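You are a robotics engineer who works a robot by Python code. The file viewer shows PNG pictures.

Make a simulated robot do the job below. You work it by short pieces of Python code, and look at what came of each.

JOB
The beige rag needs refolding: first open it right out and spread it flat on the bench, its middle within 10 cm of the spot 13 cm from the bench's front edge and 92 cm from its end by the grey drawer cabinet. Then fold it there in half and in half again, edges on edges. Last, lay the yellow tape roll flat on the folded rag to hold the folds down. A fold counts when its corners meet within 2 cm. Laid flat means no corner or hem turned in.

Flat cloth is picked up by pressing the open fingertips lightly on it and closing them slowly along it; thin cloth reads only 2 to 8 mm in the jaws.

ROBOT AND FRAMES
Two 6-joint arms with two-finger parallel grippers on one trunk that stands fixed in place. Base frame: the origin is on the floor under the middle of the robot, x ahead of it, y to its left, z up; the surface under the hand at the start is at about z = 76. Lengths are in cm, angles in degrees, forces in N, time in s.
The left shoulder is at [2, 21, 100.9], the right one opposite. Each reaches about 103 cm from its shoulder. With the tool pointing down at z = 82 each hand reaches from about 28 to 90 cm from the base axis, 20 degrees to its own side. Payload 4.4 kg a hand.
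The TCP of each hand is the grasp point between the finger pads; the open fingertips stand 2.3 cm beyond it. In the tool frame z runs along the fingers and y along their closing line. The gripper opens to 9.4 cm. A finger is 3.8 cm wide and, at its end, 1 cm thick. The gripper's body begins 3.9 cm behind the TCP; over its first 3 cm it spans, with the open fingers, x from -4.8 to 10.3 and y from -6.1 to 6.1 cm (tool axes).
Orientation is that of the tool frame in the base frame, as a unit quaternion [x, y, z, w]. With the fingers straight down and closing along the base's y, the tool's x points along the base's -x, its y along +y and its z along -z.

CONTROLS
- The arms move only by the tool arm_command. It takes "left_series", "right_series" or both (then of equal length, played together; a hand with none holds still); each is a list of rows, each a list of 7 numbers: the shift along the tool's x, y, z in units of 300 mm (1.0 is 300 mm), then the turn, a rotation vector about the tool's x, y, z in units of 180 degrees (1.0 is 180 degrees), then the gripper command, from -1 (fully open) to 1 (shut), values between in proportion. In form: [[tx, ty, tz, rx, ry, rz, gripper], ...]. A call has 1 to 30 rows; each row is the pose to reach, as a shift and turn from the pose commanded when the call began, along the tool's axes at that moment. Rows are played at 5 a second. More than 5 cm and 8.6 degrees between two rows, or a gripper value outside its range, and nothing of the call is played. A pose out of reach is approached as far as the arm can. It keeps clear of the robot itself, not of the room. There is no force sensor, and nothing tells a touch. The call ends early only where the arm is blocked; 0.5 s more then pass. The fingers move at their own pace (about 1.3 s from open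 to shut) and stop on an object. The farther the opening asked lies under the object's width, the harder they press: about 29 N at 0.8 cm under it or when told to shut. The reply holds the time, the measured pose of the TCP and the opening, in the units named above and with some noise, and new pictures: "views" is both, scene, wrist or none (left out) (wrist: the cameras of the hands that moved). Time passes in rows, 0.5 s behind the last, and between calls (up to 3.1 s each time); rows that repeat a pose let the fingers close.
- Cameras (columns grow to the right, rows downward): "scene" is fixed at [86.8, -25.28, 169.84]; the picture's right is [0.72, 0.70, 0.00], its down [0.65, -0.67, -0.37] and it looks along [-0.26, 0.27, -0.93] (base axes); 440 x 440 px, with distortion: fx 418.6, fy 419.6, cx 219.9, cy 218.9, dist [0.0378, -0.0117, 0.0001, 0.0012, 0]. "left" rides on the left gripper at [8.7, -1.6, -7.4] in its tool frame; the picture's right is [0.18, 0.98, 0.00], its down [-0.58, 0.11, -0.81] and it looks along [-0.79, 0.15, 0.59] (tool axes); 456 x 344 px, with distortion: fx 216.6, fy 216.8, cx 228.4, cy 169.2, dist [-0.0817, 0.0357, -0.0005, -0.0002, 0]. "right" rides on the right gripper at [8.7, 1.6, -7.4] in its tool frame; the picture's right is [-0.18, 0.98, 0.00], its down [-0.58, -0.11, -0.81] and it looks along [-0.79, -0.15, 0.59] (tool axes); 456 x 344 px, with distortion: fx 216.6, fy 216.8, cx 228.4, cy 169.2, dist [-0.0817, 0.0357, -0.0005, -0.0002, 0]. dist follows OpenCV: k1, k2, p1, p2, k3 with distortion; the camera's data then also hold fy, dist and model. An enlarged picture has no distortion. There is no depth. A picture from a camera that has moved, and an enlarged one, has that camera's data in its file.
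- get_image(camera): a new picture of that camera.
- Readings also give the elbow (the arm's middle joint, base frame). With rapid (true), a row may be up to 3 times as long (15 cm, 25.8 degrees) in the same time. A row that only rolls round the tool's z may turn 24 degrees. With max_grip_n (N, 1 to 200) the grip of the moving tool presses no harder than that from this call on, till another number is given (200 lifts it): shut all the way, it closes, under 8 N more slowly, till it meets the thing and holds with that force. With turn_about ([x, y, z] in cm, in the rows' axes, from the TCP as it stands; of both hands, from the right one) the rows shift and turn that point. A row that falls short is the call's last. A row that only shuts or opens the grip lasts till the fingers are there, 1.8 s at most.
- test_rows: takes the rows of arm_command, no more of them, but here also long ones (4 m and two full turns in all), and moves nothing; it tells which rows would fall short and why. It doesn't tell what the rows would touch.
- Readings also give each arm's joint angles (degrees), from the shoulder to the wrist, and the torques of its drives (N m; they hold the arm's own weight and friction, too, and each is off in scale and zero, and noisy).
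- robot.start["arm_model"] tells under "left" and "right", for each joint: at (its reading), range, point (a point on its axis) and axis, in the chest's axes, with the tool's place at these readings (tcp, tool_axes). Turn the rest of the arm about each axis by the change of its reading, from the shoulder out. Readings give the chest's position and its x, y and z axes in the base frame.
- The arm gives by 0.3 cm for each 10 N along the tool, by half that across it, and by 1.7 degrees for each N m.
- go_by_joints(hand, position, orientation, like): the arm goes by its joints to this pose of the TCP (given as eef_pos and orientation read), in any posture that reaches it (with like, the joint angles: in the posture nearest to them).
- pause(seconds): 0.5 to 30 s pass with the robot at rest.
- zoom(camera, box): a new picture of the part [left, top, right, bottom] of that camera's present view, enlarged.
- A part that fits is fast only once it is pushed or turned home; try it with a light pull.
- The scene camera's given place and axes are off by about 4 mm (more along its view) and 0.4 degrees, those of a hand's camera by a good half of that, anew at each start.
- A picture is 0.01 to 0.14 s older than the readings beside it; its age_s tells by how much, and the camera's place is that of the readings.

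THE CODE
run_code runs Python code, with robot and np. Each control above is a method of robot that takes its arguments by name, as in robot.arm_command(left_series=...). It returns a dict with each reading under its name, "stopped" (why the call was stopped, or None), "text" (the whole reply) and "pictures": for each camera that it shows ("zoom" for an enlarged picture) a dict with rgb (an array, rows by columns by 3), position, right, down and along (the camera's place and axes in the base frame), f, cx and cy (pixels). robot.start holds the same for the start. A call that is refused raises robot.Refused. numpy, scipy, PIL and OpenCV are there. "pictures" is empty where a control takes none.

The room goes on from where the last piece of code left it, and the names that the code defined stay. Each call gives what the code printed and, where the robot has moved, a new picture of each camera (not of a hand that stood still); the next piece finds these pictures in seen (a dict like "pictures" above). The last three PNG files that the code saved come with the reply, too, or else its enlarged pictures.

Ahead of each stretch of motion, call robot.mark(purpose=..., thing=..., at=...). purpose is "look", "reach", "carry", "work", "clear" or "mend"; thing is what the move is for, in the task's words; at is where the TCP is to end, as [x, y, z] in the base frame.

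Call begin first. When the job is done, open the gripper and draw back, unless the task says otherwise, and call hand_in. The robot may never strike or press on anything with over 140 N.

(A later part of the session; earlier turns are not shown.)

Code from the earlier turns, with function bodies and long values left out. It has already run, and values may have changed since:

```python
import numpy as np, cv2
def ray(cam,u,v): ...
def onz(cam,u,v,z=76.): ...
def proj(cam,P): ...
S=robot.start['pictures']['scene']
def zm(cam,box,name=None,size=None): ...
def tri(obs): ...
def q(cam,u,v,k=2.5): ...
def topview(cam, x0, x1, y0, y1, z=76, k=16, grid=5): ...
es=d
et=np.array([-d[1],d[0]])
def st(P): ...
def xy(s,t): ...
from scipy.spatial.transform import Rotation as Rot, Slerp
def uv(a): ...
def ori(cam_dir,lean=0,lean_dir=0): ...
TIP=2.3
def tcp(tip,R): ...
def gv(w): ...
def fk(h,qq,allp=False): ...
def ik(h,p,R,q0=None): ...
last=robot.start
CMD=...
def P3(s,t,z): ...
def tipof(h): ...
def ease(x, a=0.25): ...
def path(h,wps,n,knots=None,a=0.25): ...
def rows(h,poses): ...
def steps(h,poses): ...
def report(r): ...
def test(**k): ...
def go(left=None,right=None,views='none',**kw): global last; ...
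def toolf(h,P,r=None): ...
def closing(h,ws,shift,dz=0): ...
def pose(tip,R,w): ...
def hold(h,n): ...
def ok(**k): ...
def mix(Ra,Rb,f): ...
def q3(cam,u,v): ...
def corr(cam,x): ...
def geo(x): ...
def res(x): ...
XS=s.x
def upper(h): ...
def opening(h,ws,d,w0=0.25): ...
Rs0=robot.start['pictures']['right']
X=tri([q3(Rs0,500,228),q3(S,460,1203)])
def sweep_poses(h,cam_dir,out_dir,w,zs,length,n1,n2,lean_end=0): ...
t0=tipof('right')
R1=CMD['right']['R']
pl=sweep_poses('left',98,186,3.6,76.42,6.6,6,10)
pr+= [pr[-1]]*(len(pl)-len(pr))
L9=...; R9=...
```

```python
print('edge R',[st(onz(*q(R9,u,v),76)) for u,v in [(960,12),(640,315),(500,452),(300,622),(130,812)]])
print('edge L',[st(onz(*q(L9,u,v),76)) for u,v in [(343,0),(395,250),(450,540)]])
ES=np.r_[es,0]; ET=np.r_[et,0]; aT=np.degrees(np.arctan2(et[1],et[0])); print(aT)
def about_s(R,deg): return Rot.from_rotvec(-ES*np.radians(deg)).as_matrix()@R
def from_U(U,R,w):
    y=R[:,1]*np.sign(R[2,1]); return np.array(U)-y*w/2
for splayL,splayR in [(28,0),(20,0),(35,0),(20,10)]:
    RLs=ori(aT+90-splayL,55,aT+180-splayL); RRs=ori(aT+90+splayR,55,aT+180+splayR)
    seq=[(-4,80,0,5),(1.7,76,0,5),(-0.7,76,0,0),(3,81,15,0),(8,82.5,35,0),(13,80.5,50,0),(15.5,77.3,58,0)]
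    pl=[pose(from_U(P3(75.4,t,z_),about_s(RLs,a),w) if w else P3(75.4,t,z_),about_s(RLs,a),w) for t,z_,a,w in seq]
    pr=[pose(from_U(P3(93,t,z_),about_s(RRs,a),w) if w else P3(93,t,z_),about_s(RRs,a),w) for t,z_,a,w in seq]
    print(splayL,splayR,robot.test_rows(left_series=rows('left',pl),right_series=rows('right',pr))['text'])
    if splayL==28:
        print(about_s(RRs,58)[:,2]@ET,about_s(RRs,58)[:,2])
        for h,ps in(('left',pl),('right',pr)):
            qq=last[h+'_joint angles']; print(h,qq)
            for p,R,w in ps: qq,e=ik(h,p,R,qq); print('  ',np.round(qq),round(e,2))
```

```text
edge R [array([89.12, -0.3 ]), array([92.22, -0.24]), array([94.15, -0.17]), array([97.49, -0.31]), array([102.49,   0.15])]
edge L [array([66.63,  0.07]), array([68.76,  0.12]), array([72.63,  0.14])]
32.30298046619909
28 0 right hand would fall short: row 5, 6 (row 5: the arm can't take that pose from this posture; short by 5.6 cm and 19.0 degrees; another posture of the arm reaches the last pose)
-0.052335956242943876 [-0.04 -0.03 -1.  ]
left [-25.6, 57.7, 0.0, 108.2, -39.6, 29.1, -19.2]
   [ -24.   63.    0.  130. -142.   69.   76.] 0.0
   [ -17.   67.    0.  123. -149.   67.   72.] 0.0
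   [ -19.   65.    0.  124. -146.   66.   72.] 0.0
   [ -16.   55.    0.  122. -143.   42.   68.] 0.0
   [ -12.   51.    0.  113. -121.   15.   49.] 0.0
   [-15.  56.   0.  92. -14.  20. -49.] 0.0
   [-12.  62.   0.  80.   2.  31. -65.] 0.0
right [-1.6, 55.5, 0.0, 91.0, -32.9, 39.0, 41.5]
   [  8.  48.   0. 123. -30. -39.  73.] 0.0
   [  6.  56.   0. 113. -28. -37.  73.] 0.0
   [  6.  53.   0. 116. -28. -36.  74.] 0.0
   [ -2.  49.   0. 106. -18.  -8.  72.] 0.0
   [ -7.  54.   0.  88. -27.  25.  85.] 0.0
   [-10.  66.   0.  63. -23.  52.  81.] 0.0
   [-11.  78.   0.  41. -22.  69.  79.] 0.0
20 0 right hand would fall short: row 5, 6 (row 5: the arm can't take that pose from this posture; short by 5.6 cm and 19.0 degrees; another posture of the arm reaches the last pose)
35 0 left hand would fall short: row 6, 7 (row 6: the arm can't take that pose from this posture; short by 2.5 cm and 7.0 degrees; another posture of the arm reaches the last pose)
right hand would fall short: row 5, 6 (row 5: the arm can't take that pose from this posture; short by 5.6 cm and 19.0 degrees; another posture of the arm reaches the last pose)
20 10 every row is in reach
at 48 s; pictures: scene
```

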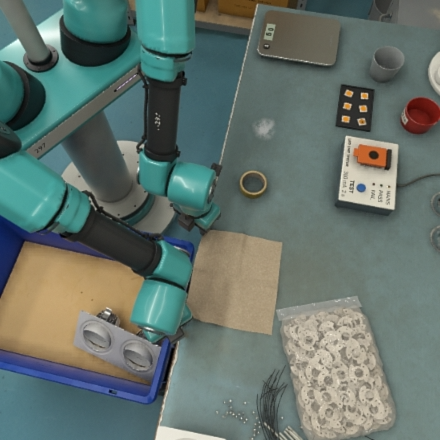

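```python
def jpath(h,poses,q0=None):
    qq=np.array(last[h+'_joint angles'] if q0 is None else q0,float); out=[];em=0
    for p,R,w in poses:
        qq,e=ik(h,p,R,qq); out.append(qq); em=max(em,e)
    return np.array(out),em
def dense(h,keys,n=6):
    "keys: list of (tip,R); linear in between, from the commanded pose"
    K=[(tipof(h),CMD[h]['R'])]+keys; out=[]
    for (a,Ra),(b,Rb) in zip(K,K[1:]):
        for f in np.arange(1,n+1)/n: out.append(pose(a+(b-a)*f,mix(Ra,Rb,f),0))
    return out
for h,s_,sg in(('right',93,1),('left',75.4,-1)):
    for lean in (40,55):
        for sp in ((0,15,30,45) if h=='right' else (15,28,40,50)):
            Rs=ori(aT+90+sg*sp,lean,aT+180+sg*sp)
            # turn about s that makes the closing line horizontal
            y=Rs[:,1]*np.sign(Rs[2,1]); tot=np.degrees(np.arctan2(y[2],y@ET))
            keys=[(P3(s_,-4,79),Rs),(P3(s_,-0.7,76),Rs),(P3(s_,3,81),about_s(Rs,.25*tot)),(P3(s_,8,82.5),about_s(Rs,.55*tot)),(P3(s_,13,80.5),about_s(Rs,.85*tot)),(P3(s_,15.5,77.3),about_s(Rs,tot))]
            Q,em=jpath(h,dense(h,keys,5))
            d=np.abs(np.diff(Q,axis=0)).max(1)
            print(h,lean,sp,'tot',round(tot),'err',round(em,2),'min|q6| app/fold',round(np.abs(Q[:5,5]).min()),round(np.abs(Q[5:,5]).min()),'max dq',round(d[:5].max()),round(d[5:].max()),'grip',np.round(Q[9][4:]),'end',np.round(Q[-1][3:]),'end lean',round(np.degrees(np.arccos(-keys[-1][1][2,2]))))
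```

```text
right 40 0 tot 40 err 0.67 min|q6| app/fold 4 0 max dq 15 25 grip [-17. -15.  68.] end [ 47. -22.  63.  79.] end lean 0
right 40 15 tot 41 err 0.0 min|q6| app/fold 16 16 max dq 29 12 grip [ 54.  16. -19.] end [ 30. -12.  77.  60.] end lean 10
right 40 30 tot 44 err 1.89 min|q6| app/fold 26 28 max dq 18 14 grip [ 41.  28. -18.] end [12. -6. 92. 46.] end lean 20
right 40 45 tot 50 err 5.19 min|q6| app/fold 33 39 max dq 15 16 grip [ 32.  40. -21.] end [12. -2. 99. 37.] end lean 33
right 55 0 tot 55 err 0.36 min|q6| app/fold 10 2 max dq 56 40 grip [122.  28. -83.] end [ 47. -22.  63.  79.] end lean 0
right 55 15 tot 56 err 0.0 min|q6| app/fold 19 21 max dq 32 13 grip [ 87.  30. -56.] end [24. -9. 81. 61.] end lean 12
right 55 30 tot 59 err 2.47 min|q6| app/fold 28 36 max dq 24 12 grip [ 64.  38. -42.] end [12. -1. 94. 51.] end lean 25
right 55 45 tot 64 err 5.84 min|q6| app/fold 33 50 max dq 20 13 grip [ 49.  50. -37.] end [ 10.   5. 101.  45.] end lean 39
left 40 15 tot 41 err 0.0 min|q6| app/fold 25 25 max dq 24 10 grip [-122.   50.   67.] end [ 80. -19.  38. -40.] end lean 10
left 40 28 tot 44 err 0.0 min|q6| app/fold 24 15 max dq 28 19 grip [-136.   47.   64.] end [ 78.  -4.  36. -64.] end lean 19
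left 40 40 tot 48 err 0.0 min|q6| app/fold 23 6 max dq 31 52 grip [-149.   43.   61.] end [ 73.  12.  41. -87.] end lean 28
left 40 50 tot 53 err 0.13 min|q6| app/fold 22 1 max dq 34 18 grip [-160.   39.   58.] end [  78. -155.  -44.   64.] end lean 37
left 55 15 tot 56 err 0.0 min|q6| app/fold 26 22 max dq 27 15 grip [-130.   68.   76.] end [ 81. -17.  35. -39.] end lean 12
left 55 28 tot 58 err 0.0 min|q6| app/fold 24 9 max dq 31 42 grip [-146.   66.   72.] end [ 79.   2.  32. -65.] end lean 24
left 55 40 tot 62 err 0.7 min|q6| app/fold 23 1 max dq 36 61 grip [-161.   63.   69.] end [  86. -151.  -30.   72.] end lean 35
left 55 50 tot 66 err 3.17 min|q6| app/fold 22 0 max dq 39 114 grip [-164.   58.   63.] end [  87. -136.  -36.   53.] end lean 44
at 48 s; pictures: none, as the robot has not moved
```

```python
for cam,u,v in [(L9,195,416),(L9,513,468)]:
    p,d=ray(*q(cam,u,v)); pt=toolf('left',p); dt=toolf('left',p+d)-pt
    print('left own cam, at z=2.3',pt+dt*(2.3-pt[2])/dt[2])
spL,spR,LEAN=20,14,50
RLs=ori(aT+90-spL,LEAN,aT+180-spL); RRs=ori(aT+90+spR,LEAN,aT+180+spR)
WL,WR=4.8,4.6
pl=path('left',[(tipof('left')-ET*1.5+[0,0,2.2],mix(CMD['left']['R'],RLs,.3),4.0),(from_U(P3(74.5,-3.0,81.5),RLs,WL),RLs,WL)],13,knots=[.3,1],a=0.2)
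pr=path('right',[(tipof('right')-ET*1.0+[0,0,2.2],mix(CMD['right']['R'],RRs,.3),WR),(from_U(P3(94,-3.0,81.5),RRs,WR),RRs,WR)],13,knots=[.3,1],a=0.2)
for h,ps in(('left',pl),('right',pr)):
    Q,em=jpath(h,ps); print(h,np.round(Q[:,4:]).T,em)
if ok(left=pl,right=pr):
    robot.mark(purpose='clear',thing='beige rag',at=[float(x) for x in pr[-1][0]])
    r=go(left=pl,right=pr)
    r=robot.pause(seconds=1.5); last=r
    R9=zm('right',[100,0,456,270],'b.png',2.5)
    L9=zm('left',[100,0,456,270],'c.png',2.5)
    Zs=zm('scene',[160,200,320,360],'a.png',2.5)
```

```text
left own cam, at z=2.3 [ 2.17 -1.82  2.3 ]
left own cam, at z=2.3 [2.16 1.91 2.3 ]
left [[ -42.  -51.  -67.  -84.  -97. -107. -114. -120. -124. -127. -129. -130.
  -131.]
 [  28.   26.   25.   26.   28.   32.   36.   41.   47.   52.   58.   61.
    62.]
 [ -16.   -7.    8.   24.   37.   47.   54.   60.   65.   69.   72.   74.
    74.]] 1.708179869684121e-11
right [[-32. -30. -25. -18. -11.  -1.  11.  24.  39.  54.  67.  75.  77.]
 [ 38.  36.  32.  29.  25.  22.  21.  20.  20.  21.  23.  25.  25.]
 [ 41.  40.  38.  34.  29.  22.  13.   1. -11. -25. -36. -43. -46.]] 1.7828970291162423e-10
left max step [1.02 4.82]
right max step [0.89 5.59]
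every row is in reach
stopped: None clock 50.9
left tip [56.03 -5.36 79.73] err [0.03 0.03 0.07] rot err [-0.01  0.19 -0.02] w 4.75 tq [-10.27, -31.55, 0.19, -2.51, -0.25, 0.73, 0.03]
right tip [ 67.   -22.69  79.78] err [ 0.09 -0.08  0.04] rot err [-0.17  0.03 -0.09] w 4.55 tq [-10.37, -27.42, 2.64, -6.03, 0.63, 0.88, -0.17]
at 52 s; pictures: scene, right, left, b.png, c.png, a.png
```

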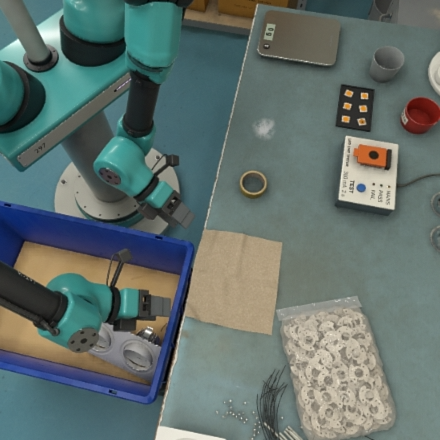

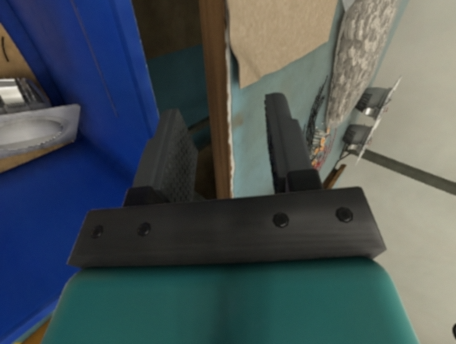

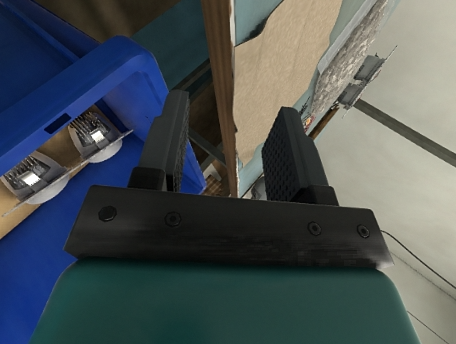

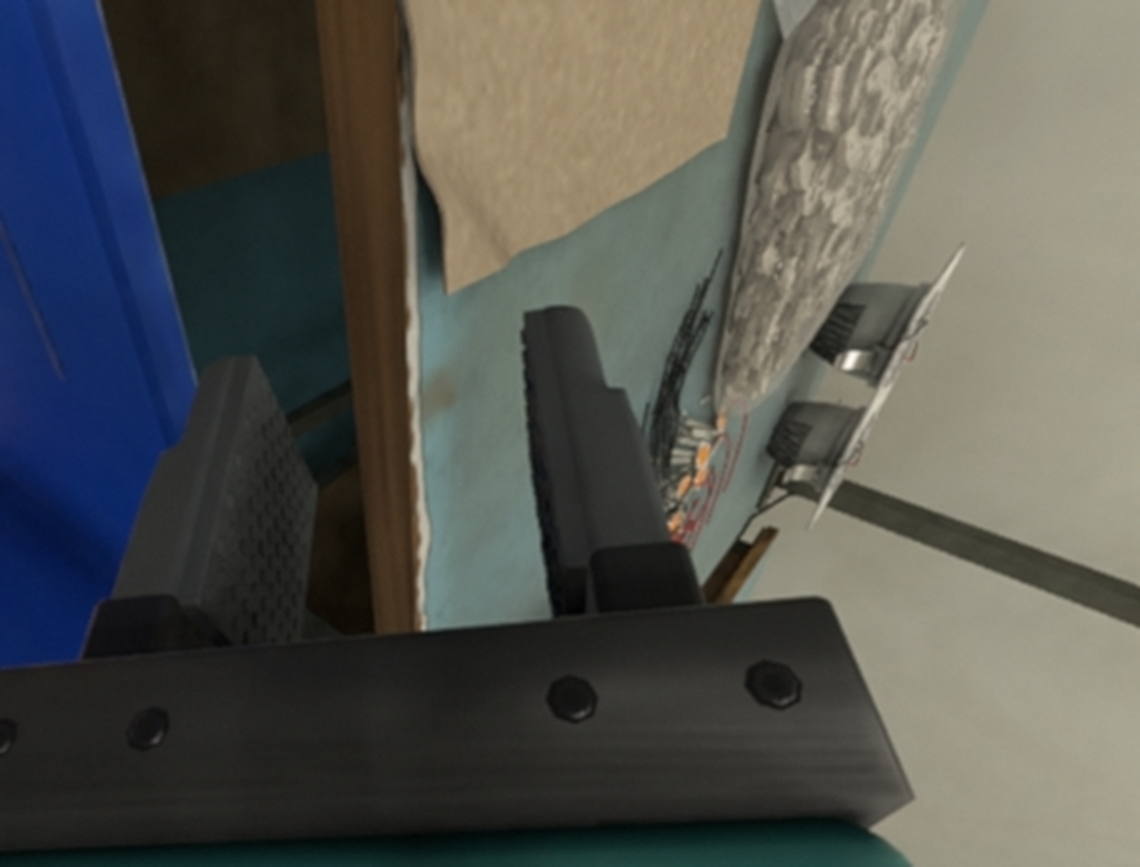

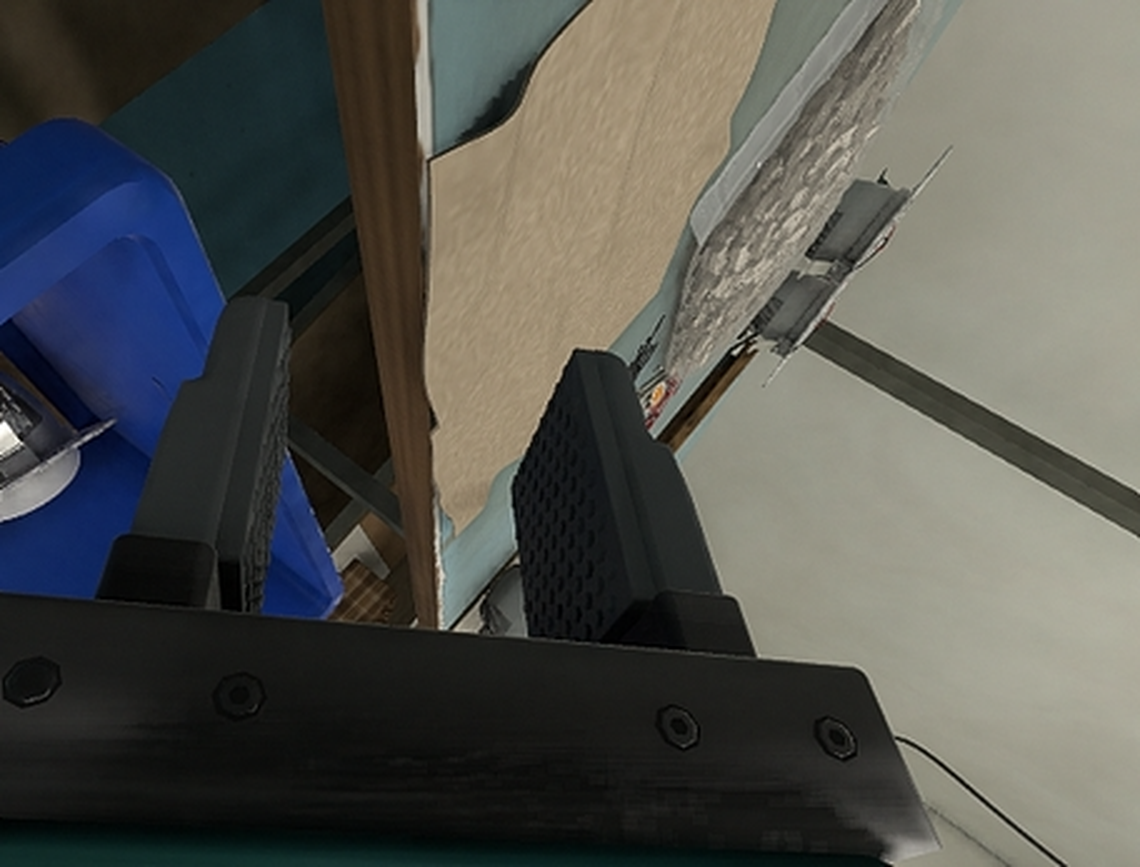

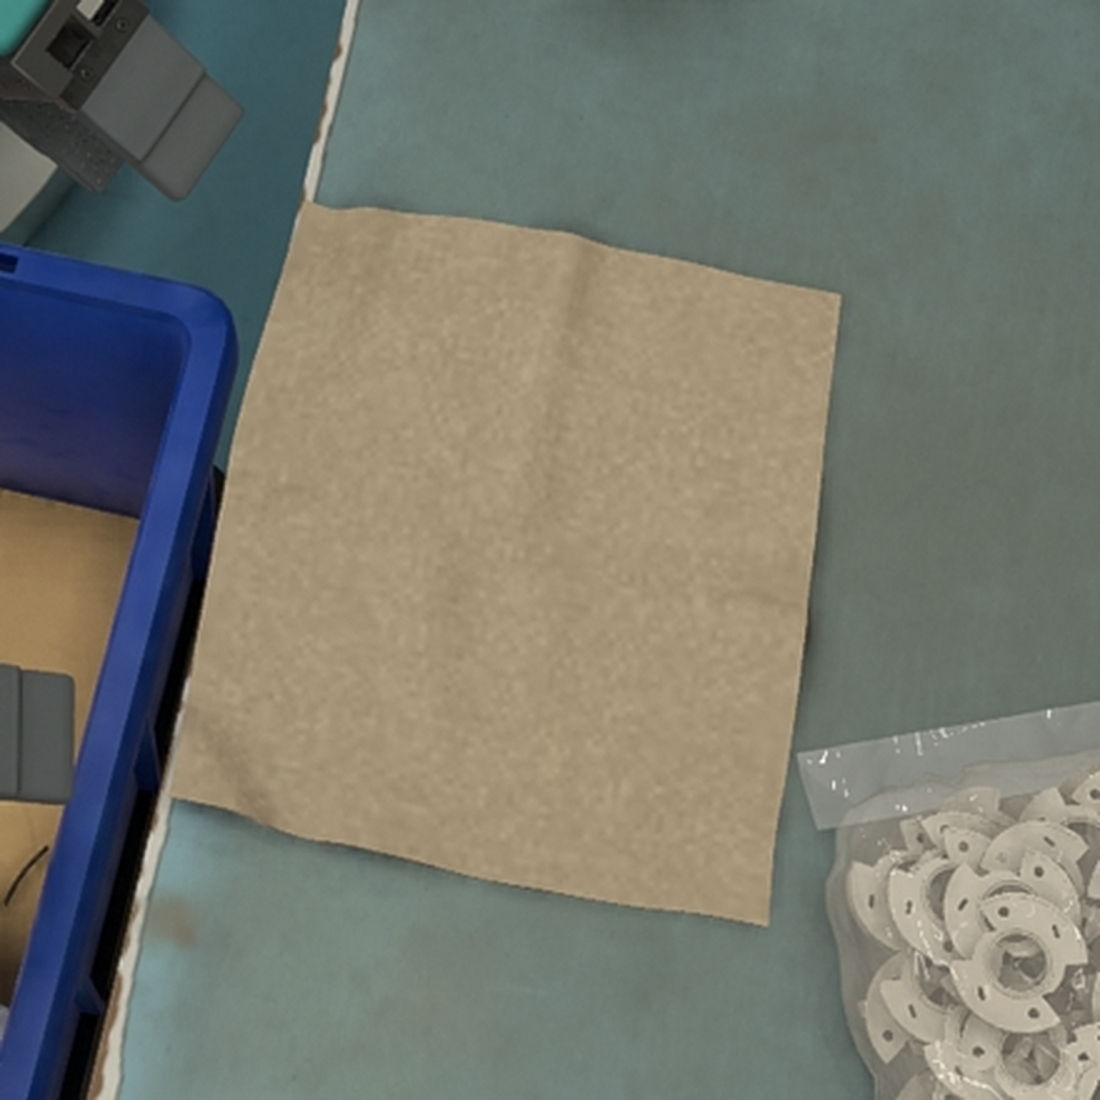

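```python
def sc(cam): return corr(cam,XS)
def lc(cam):
    c=dict(cam); R=Rot.from_quat(last['left_orientation']).as_matrix(); c['position']=np.array(cam['position'])+R@np.array([-0.27,-0.04,0]); return c
Zk=sc(Zs)
NL,NR,FL,FR=[onz(*q(Zk,u,v),z_) for u,v,z_ in [(306,200,76.2),(173,798,76.6),(842,295,76.17),(769,927,76.17)]]
for n,P in dict(NL=NL,NR=NR,FL=FL,FR=FR).items(): print(n,P,st(P))
mid=(NL+NR+FL+FR)/4; print('mid',mid,np.linalg.norm(mid[:2]-[80.02,-10.81]),np.linalg.norm(mid[:2]-[80.57,-11.51]))
X,e=tri([q(Zk,173,798),q(R9,446,293)]); print('NR',st(X),X[2],e)
X,e=tri([q(Zk,769,927),q(R9,727,137)]); print('FR',st(X),X[2],e)
X,e=tri([q(Zk,306,200),q(lc(L9),428,160)]); print('NL',st(X),X[2],e)
X,e=tri([q(Zk,365,208),q(lc(L9),510,112)]); print('left bump',st(X),X[2],e)
print('edge scene',[st(onz(*q(Zk,u,v),76)) for u,v in [(346,0),(303,198),(165,790),(120,980)]])
print('edge right',[st(onz(*q(R9,u,v),76)) for u,v in [(397,20),(403,200),(409,400)]])
print('edge left',[st(onz(*q(lc(L9),u,v),76)) for u,v in [(413,5),(419,140)]])
```

```text
NL [59.54 -2.57 76.2 ] [73.49  0.04]
NR [ 71.07 -20.04  76.6 ] [94.42  0.45]
FL [75.15  7.82 76.17] [73.05 18.8 ]
FR [87.36 -9.66 76.17] [94.35 19.77]
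mid [73.28 -6.11 76.29] 8.215485185452252 9.070702661274487
NR [94.39  0.46] 76.56063320606316 [0.03, 0.03]
FR [94.29 19.8 ] 75.9461414833371 [0.03, 0.03]
NL [73.44 -0.01] 75.99368267494515 [0.04, 0.04]
left bump [73.44  2.14] 76.47332601957407 [0.01, 0.01]
edge scene [array([65.65, -0.27]), array([73.36, -0.1 ]), array([94.14,  0.07]), array([100.16,   0.1 ])]
edge right [array([88.79, -0.45]), array([92.04, -0.44]), array([97.28, -0.45])]
edge left [array([70.35, -0.35]), array([72.83, -0.32])]
at 52 s; pictures: none, as the robot has not moved
```

```python
WL=WR=5.5
UL=P3(75.5,1.9,75.95); UR=P3(92.4,2.2,75.95)
pl=path('left',[(from_U(UL+[0,0,1.8]-ET*0.3,RLs,WL),RLs,WL),(from_U(UL,RLs,WL),RLs,WL)],9,a=0.4)
pr=path('right',[(from_U(UR+[0,0,1.8]-ET*0.3,RRs,WR),RRs,WR),(from_U(UR,RRs,WR),RRs,WR)],9,a=0.4)
def lowcorner(p,R,w):
    y=R[:,1]*np.sign(R[2,1]); return max(st(p+TIP*R[:,2]-y*w/2+k*R[:,0])[1] for k in(-1.9,1.9))
print([round(lowcorner(*x),2) for x in pl],[round(lowcorner(*x),2) for x in pr]); print([x[2] for x in pl],[x[2] for x in pr])
if ok(left=pl,right=pr):
    robot.mark(purpose='reach',thing='beige rag, near corners',at=[float(x) for x in pr[-1][0]])
    r=go(left=pl,right=pr)
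    R9=zm('right',[150,20,340,165],'b.png',2.5)
    L9=zm('left',[150,20,340,165],'c.png',2.5)
    Zs=zm('scene',[160,200,320,360],'a.png',2.5)
```

```text
[np.float64(-5.02), np.float64(-4.35), np.float64(-3.35), np.float64(-2.23), np.float64(-1.36), np.float64(-1.07), np.float64(-0.86), np.float64(-0.78), np.float64(-0.77)] [np.float64(-5.17), np.float64(-4.47), np.float64(-3.43), np.float64(-2.4), np.float64(-1.48), np.float64(-0.95), np.float64(-0.87), np.float64(-0.79), np.float64(-0.77)]
[np.float64(4.8), np.float64(4.8), np.float64(4.8), np.float64(4.8), np.float64(4.8), np.float64(5.5), np.float64(5.5), np.float64(5.5), np.float64(5.5)] [np.float64(4.6), np.float64(4.6), np.float64(4.6), np.float64(5.071917488212528), np.float64(5.071917488212528), np.float64(5.071917488212528), np.float64(5.5), np.float64(5.5), np.float64(5.5)]
left max step [1.47 0.  ]
right max step [1.54 0.  ]
every row is in reach
stopped: None clock 54.7
left tip [60.49 -3.77 73.96] err [ 0.03 -0.12  0.11] rot err [ 0.19 -0.3   0.04] w 5.56 tq [-9.9, -30.42, 0.23, -1.15, -0.32, -0.29, 0.06]
right tip [ 70.44 -18.82  74.08] err [ 0.19 -0.15  0.23] rot err [ 0.13 -0.2   0.11] w 5.51 tq [-10.07, -27.55, 2.54, -4.76, 0.58, 0.12, -0.15]
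at 55 s; pictures: scene, right, left, b.png, c.png, a.png
```

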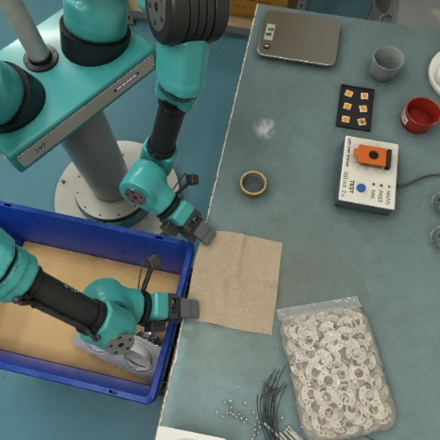

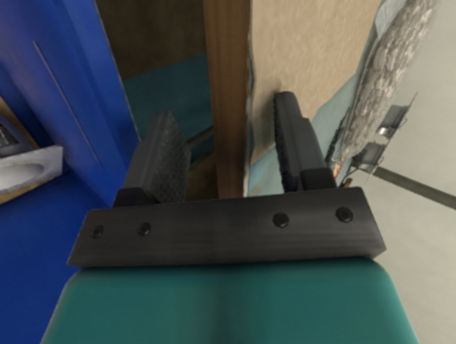

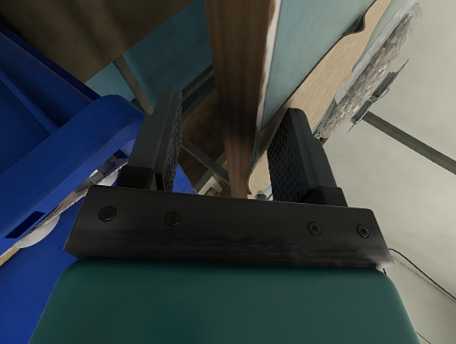

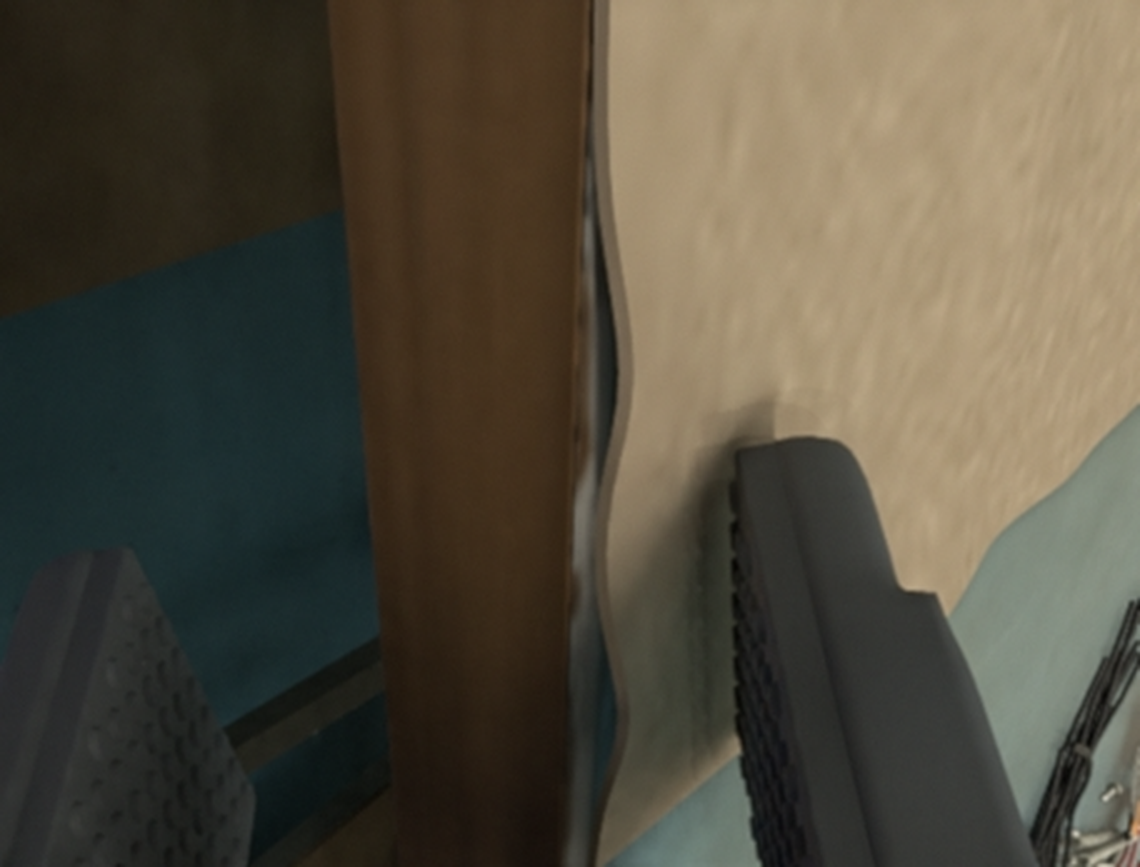

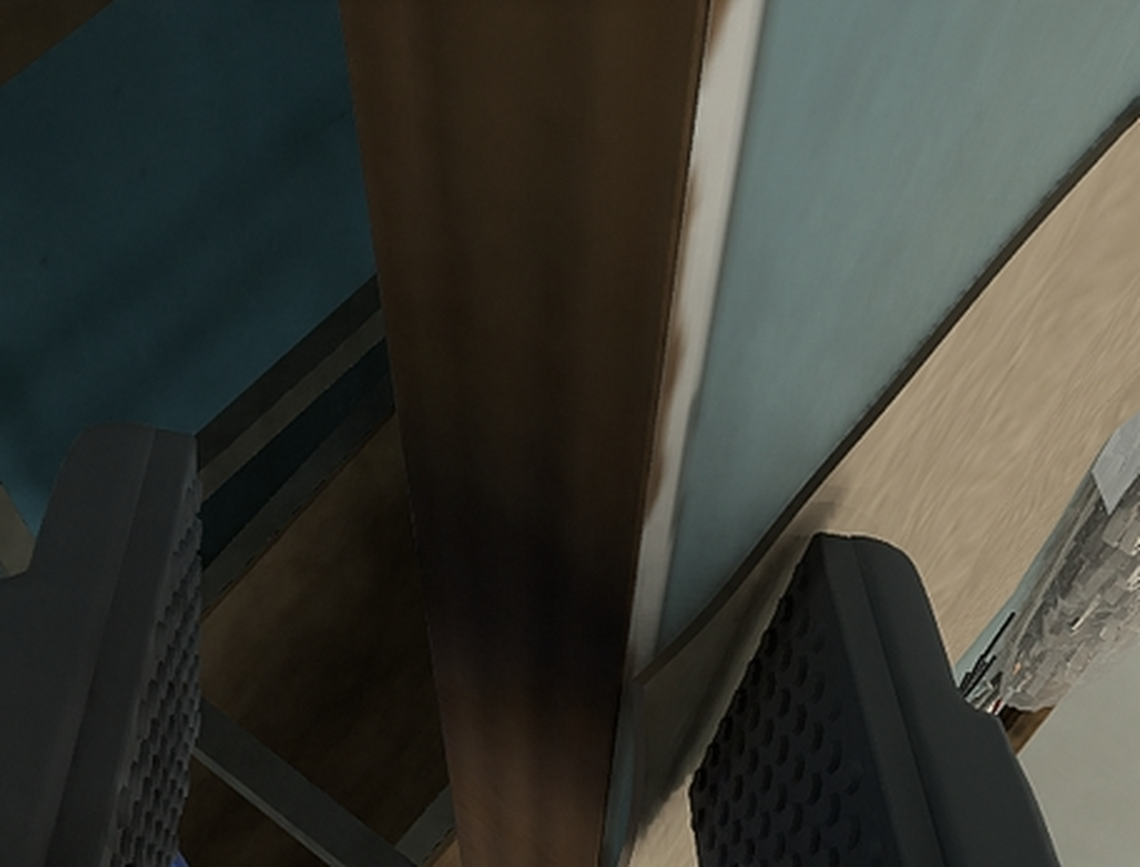

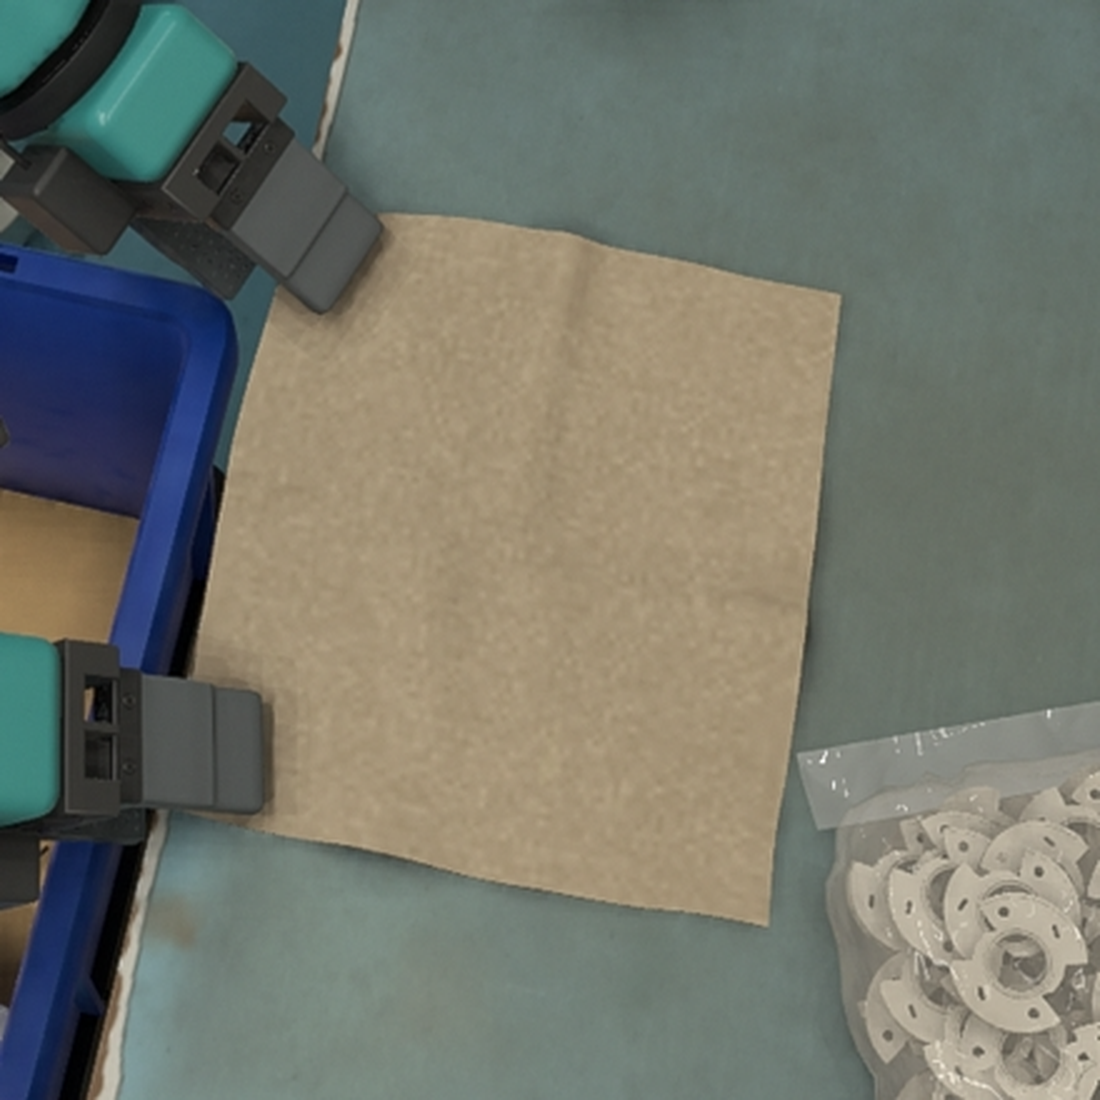

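```python
UL2=P3(75.5,-1.25,76.0); UR2=P3(92.4,-1.05,76.0)
pl=path('left',[(from_U(UL2,RLs,WL),RLs,WL)],7,a=0.3)
pr=path('right',[(from_U(UR2,RRs,WR),RRs,WR)],7,a=0.3)
if ok(left=pl,right=pr):
    robot.mark(purpose='work',thing='beige rag, draw the near edge over the bench edge',at=[float(x) for x in pr[-1][0]])
    r=go(left=pl,right=pr)
    R9=zm('right',[150,20,380,195],'b.png',2.5)
    L9=zm('left',[150,20,380,195],'c.png',2.5)
    Zs=zm('scene',[160,200,320,360],'a.png',2.5)
```

```text
left max step [0.64 0.  ]
right max step [0.66 0.  ]
every row is in reach
stopped: None clock 56.4
left tip [57.86 -5.44 73.9 ] err [ 0.07 -0.11  0.01] rot err [-0.03  0.    0.05] w 5.46 tq [-10.76, -33.51, 0.35, -1.55, -0.27, 0.77, 0.07]
right tip [ 67.65 -20.54  73.88] err [ 0.15 -0.12 -0.01] rot err [-0.03 -0.03 -0.11] w 5.44 tq [-11.53, -28.72, 2.36, -5.19, 0.72, 0.8, -0.18]
at 57 s; pictures: scene, right, left, b.png, c.png, a.png
```

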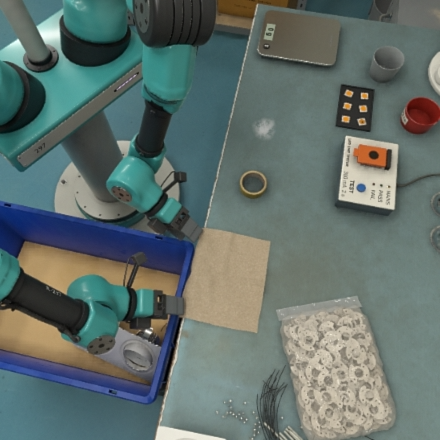

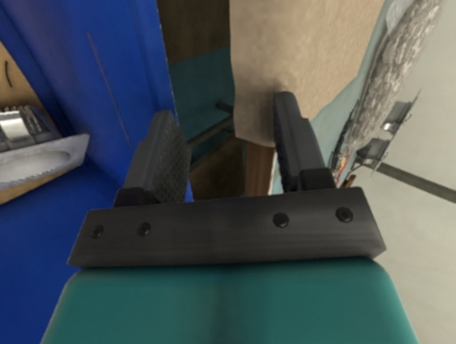

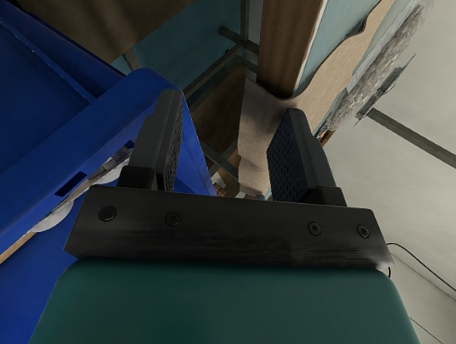

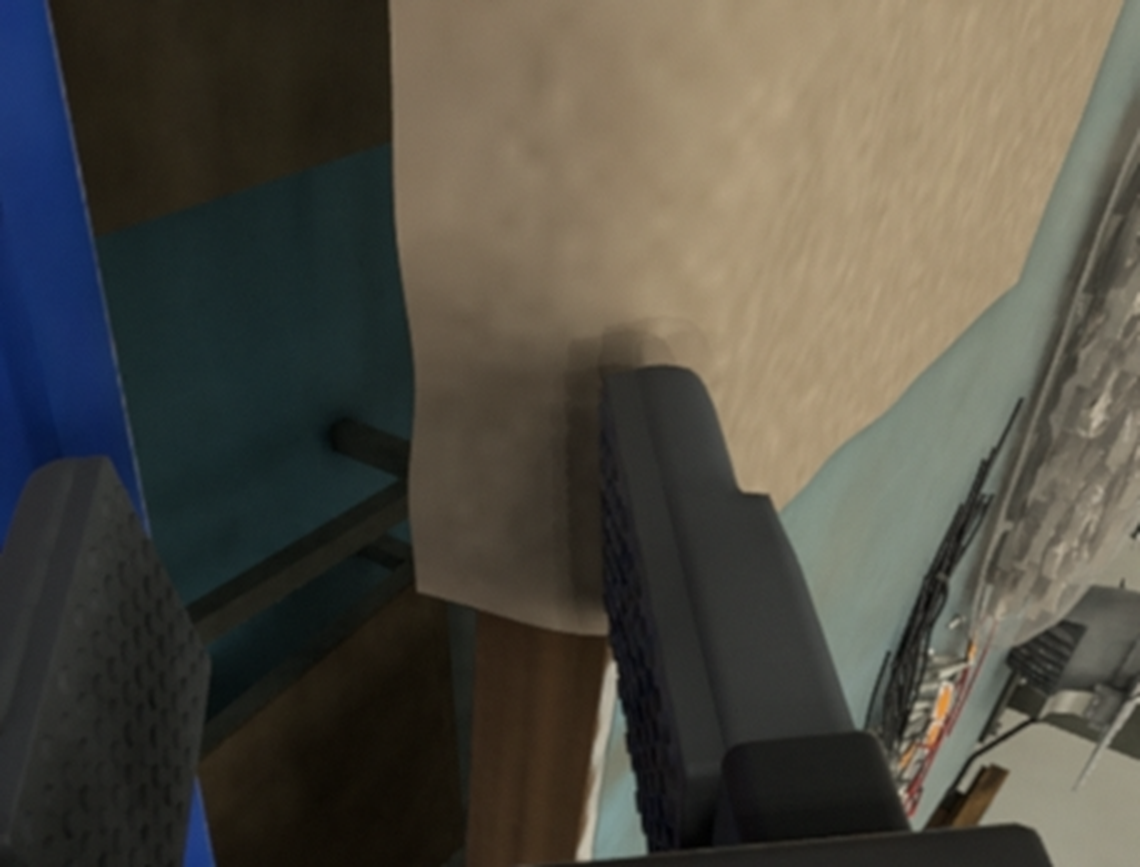

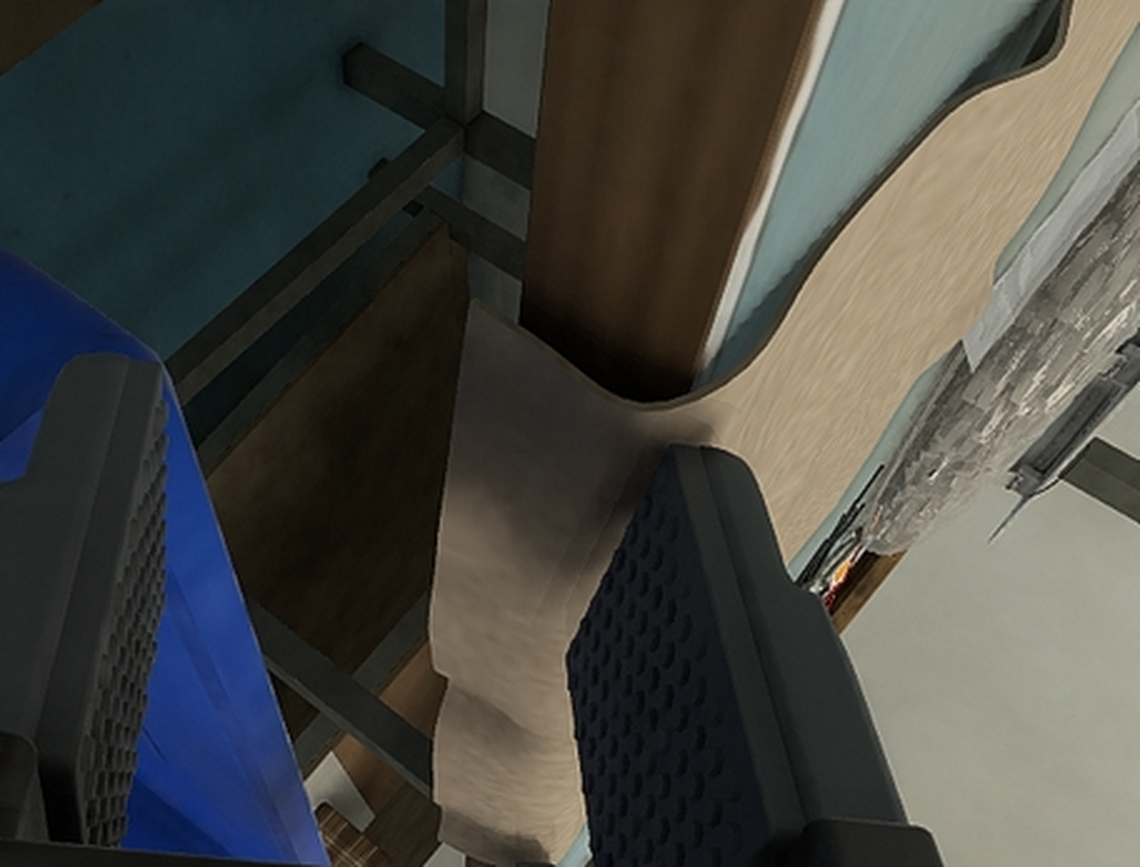

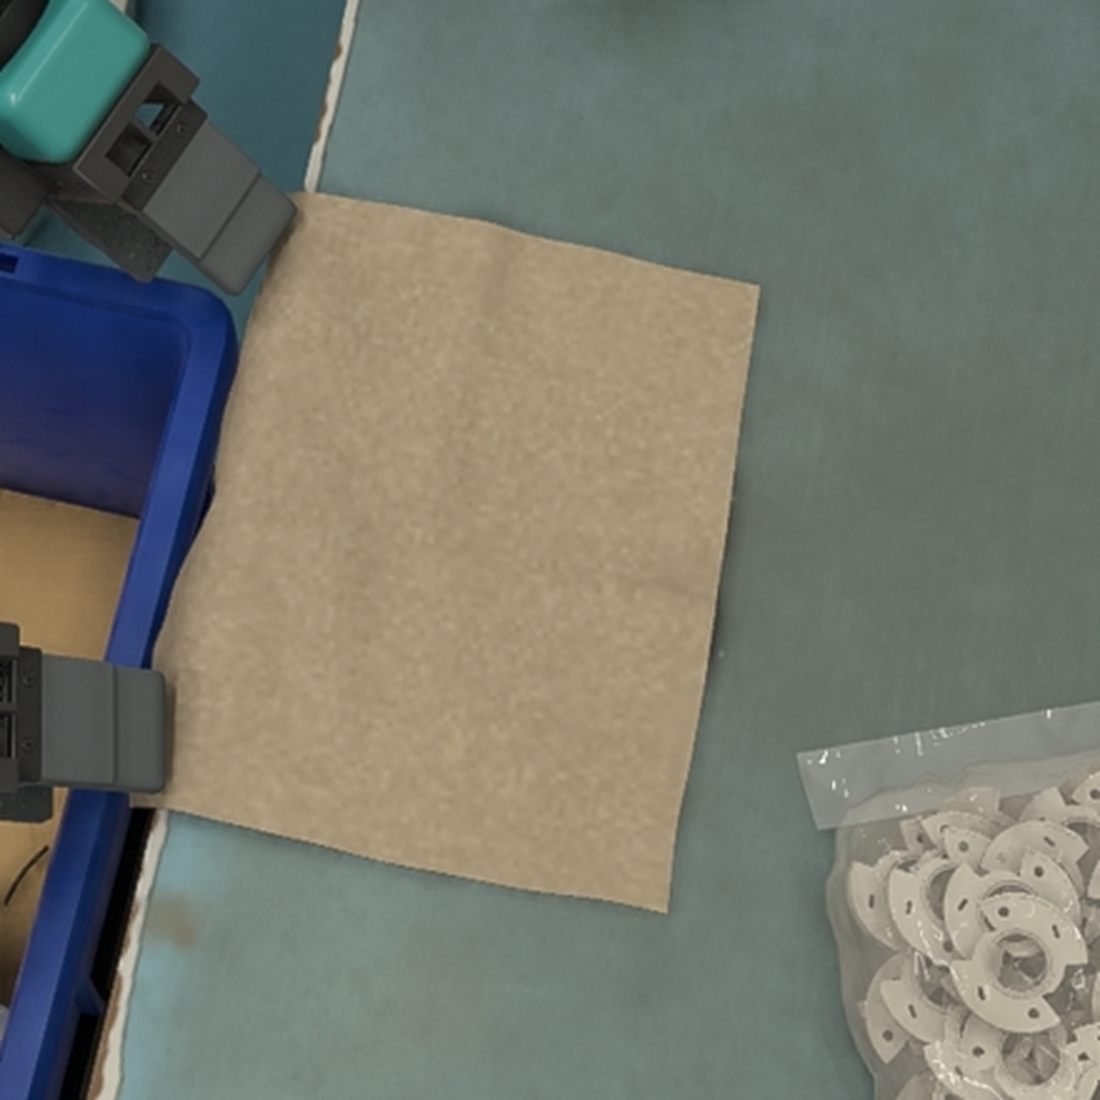

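```python
Zk=sc(Zs)
FL,FR=[onz(*q(Zk,u,v),76.17) for u,v in [(760,286),(668,913)]]; print('FL',st(FL),'FR',st(FR))
print('side L',st(onz(*q(Zk,310,193),76.3)),'side R',st(onz(*q(Zk,166,808),76.2)))
def ons(cam,u,v,s):
    p,d=ray(cam,u,v); k=(s-st(p)[0])/(d[:2]@es); X=p+k*d; return np.r_[st(X),X[2]]
X,e=tri([q(Zk,130,806),q(R9,418,591)]); print('NR',st(X),X[2],e)
for u,v in [(418,591),(520,622),(600,634)]: print('R side',ons(*q(R9,u,v),94.75))
for u,v in [(412,400),(398,230),(392,20)]: 
    for s_ in (89,91,93): print('R hem',(u,v),ons(*q(R9,u,v),s_))
Lk=lc(L9)
for u,v in [(472,300),(560,358),(640,405),(720,388),(800,295)]: print('L side',ons(*q(Lk,u,v),73.15))
for u,v in [(455,400),(440,510),(430,650)]:
    for s_ in (75,77,79): print('L hem',(u,v),ons(*q(Lk,u,v),s_))
print('bench top edge L',[ons(*q(Lk,700,372),s_) for s_ in(73,73.5,74)],'bottom',[ons(*q(Lk,521,322),s_) for s_ in(74,75,76)])
print(st(Lk['position']),Lk['position'][2],st(R9['position']),R9['position'][2])
```

```text
FL [73.31 15.99] FR [94.59 16.58]
side L [73.24  0.13] side R [94.72  0.26]
NR [94.54 -1.29] 73.22949308238579 [0.05, 0.05]
R side [94.75 -1.14 73.07]
R side [94.75 -0.81 74.7 ]
R side [94.75 -0.33 75.74]
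R hem (412, 400) [89.   -5.76 76.92]
R hem (412, 400) [91.   -2.44 74.1 ]
R hem (412, 400) [93.    0.88 71.27]
R hem (398, 230) [89.   -3.03 74.45]
R hem (398, 230) [91.    2.05 70.03]
R hem (398, 230) [93.    7.13 65.62]
R hem (392, 20) [89.    5.89 66.65]
R hem (392, 20) [91.   16.7  57.21]
R hem (392, 20) [93.   27.52 47.77]
L side [73.15 -1.08 73.36]
L side [73.15 -1.11 74.62]
L side [73.15 -1.07 75.67]
L side [73.15 -0.36 76.19]
L side [73.15  1.25 76.15]
L hem (455, 400) [75.   -1.08 73.15]
L hem (455, 400) [77.    0.21 72.13]
L hem (455, 400) [79.    1.49 71.1 ]
L hem (440, 510) [75.   -2.49 74.08]
L hem (440, 510) [77.   -1.46 73.23]
L hem (440, 510) [79.   -0.43 72.38]
L hem (430, 650) [75.   -4.04 75.24]
L hem (430, 650) [77.  -3.3 74.6]
L hem (430, 650) [79.   -2.56 73.96]
bench top edge L [array([73.  , -0.44, 75.95]), array([73.5 , -0.01, 75.8 ]), array([74.  ,  0.42, 75.64])] bottom [array([74.  , -0.32, 73.54]), array([75.  ,  0.47, 73.01]), array([76.  ,  1.25, 72.49])]
[64.1  -8.09] 78.72947973339363 [ 85.89 -10.91] 81.3
at 57 s; pictures: none, as the robot has not moved
```

```python
def from_L(L,R,w):
    y=R[:,1]*np.sign(R[2,1]); return np.array(L)+y*w/2
DG=1.7
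def Lpos(h,th,extra=0):
    R=RLs if h=='left' else RRs; s_=75.05 if h=='left' else 92.75
    rad=2.85+(0.05 if h=='right' else 0)
    E=P3(s_,-0.5-rad*np.sin(np.radians(th)),76.0-rad*np.cos(np.radians(th))+extra)
    return E+DG*R[:,2]
def scoop(h):
    R=RLs if h=='left' else RRs; W=6.5
    y=R[:,1]*np.sign(R[2,1]); Lnow=tipof(h)-y*5.5/2; L0=Lpos(h,18,-0.35)
    pts=[Lnow+(L0-Lnow)*f for f in (0.05,0.25,0.55,0.85,1.0)]+[Lpos(h,th) for th in (22,32,44,56,66,72)]
    return [pose(from_L(p,R,W),R,W) for p in pts]
pl=scoop('left'); pr=scoop('right')
for ps in(pl,pr): print([(round(float(lowcorner(*x)),1),round(float((x[0]+TIP*x[1][:,2])[2]-abs(x[1][2,1])*x[2]/2),1)) for x in ps])
if ok(left=pl,right=pr):
    robot.mark(purpose='reach',thing='beige rag, scoop up the near corners',at=[float(x) for x in pr[-1][0]])
    r=go(left=pl,right=pr)
    R9=zm('right',[110,20,340,195],'b.png',2.5)
    L9=zm('left',[110,20,340,195],'c.png',2.5)
    Zs=zm('scene',[160,200,320,360],'a.png',2.5)
```

```text
[(-3.7, 71.8), (-2.8, 71.8), (-1.5, 71.8), (-0.2, 71.8), (0.5, 71.8), (0.3, 72.3), (-0.1, 72.5), (-0.6, 72.9), (-1.0, 73.3), (-1.2, 73.7), (-1.3, 74.0)]
[(-3.8, 71.8), (-2.9, 71.8), (-1.6, 71.8), (-0.3, 71.8), (0.3, 71.8), (0.1, 72.2), (-0.3, 72.4), (-0.8, 72.8), (-1.2, 73.3), (-1.4, 73.7), (-1.5, 74.0)]
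left max step [1.37 0.  ]
right max step [1.33 0.  ]
every row is in reach
stopped: None clock 59.4
left tip [60.86 -5.1  76.5 ] err [-0.07 -0.19 -0.01] rot err [-0.16  0.17 -0.09] w 6.47 tq [-10.98, -33.17, 0.21, -2.47, -0.3, 0.94, 0.06]
right tip [ 69.41 -18.15  76.47] err [ 0.02  0.02 -0.03] rot err [-0.03 -0.03 -0.11] w 6.47 tq [-11.59, -28.72, 2.46, -5.88, 0.69, 0.69, -0.12]
at 59 s; pictures: scene, right, left, b.png, c.png, a.png
```

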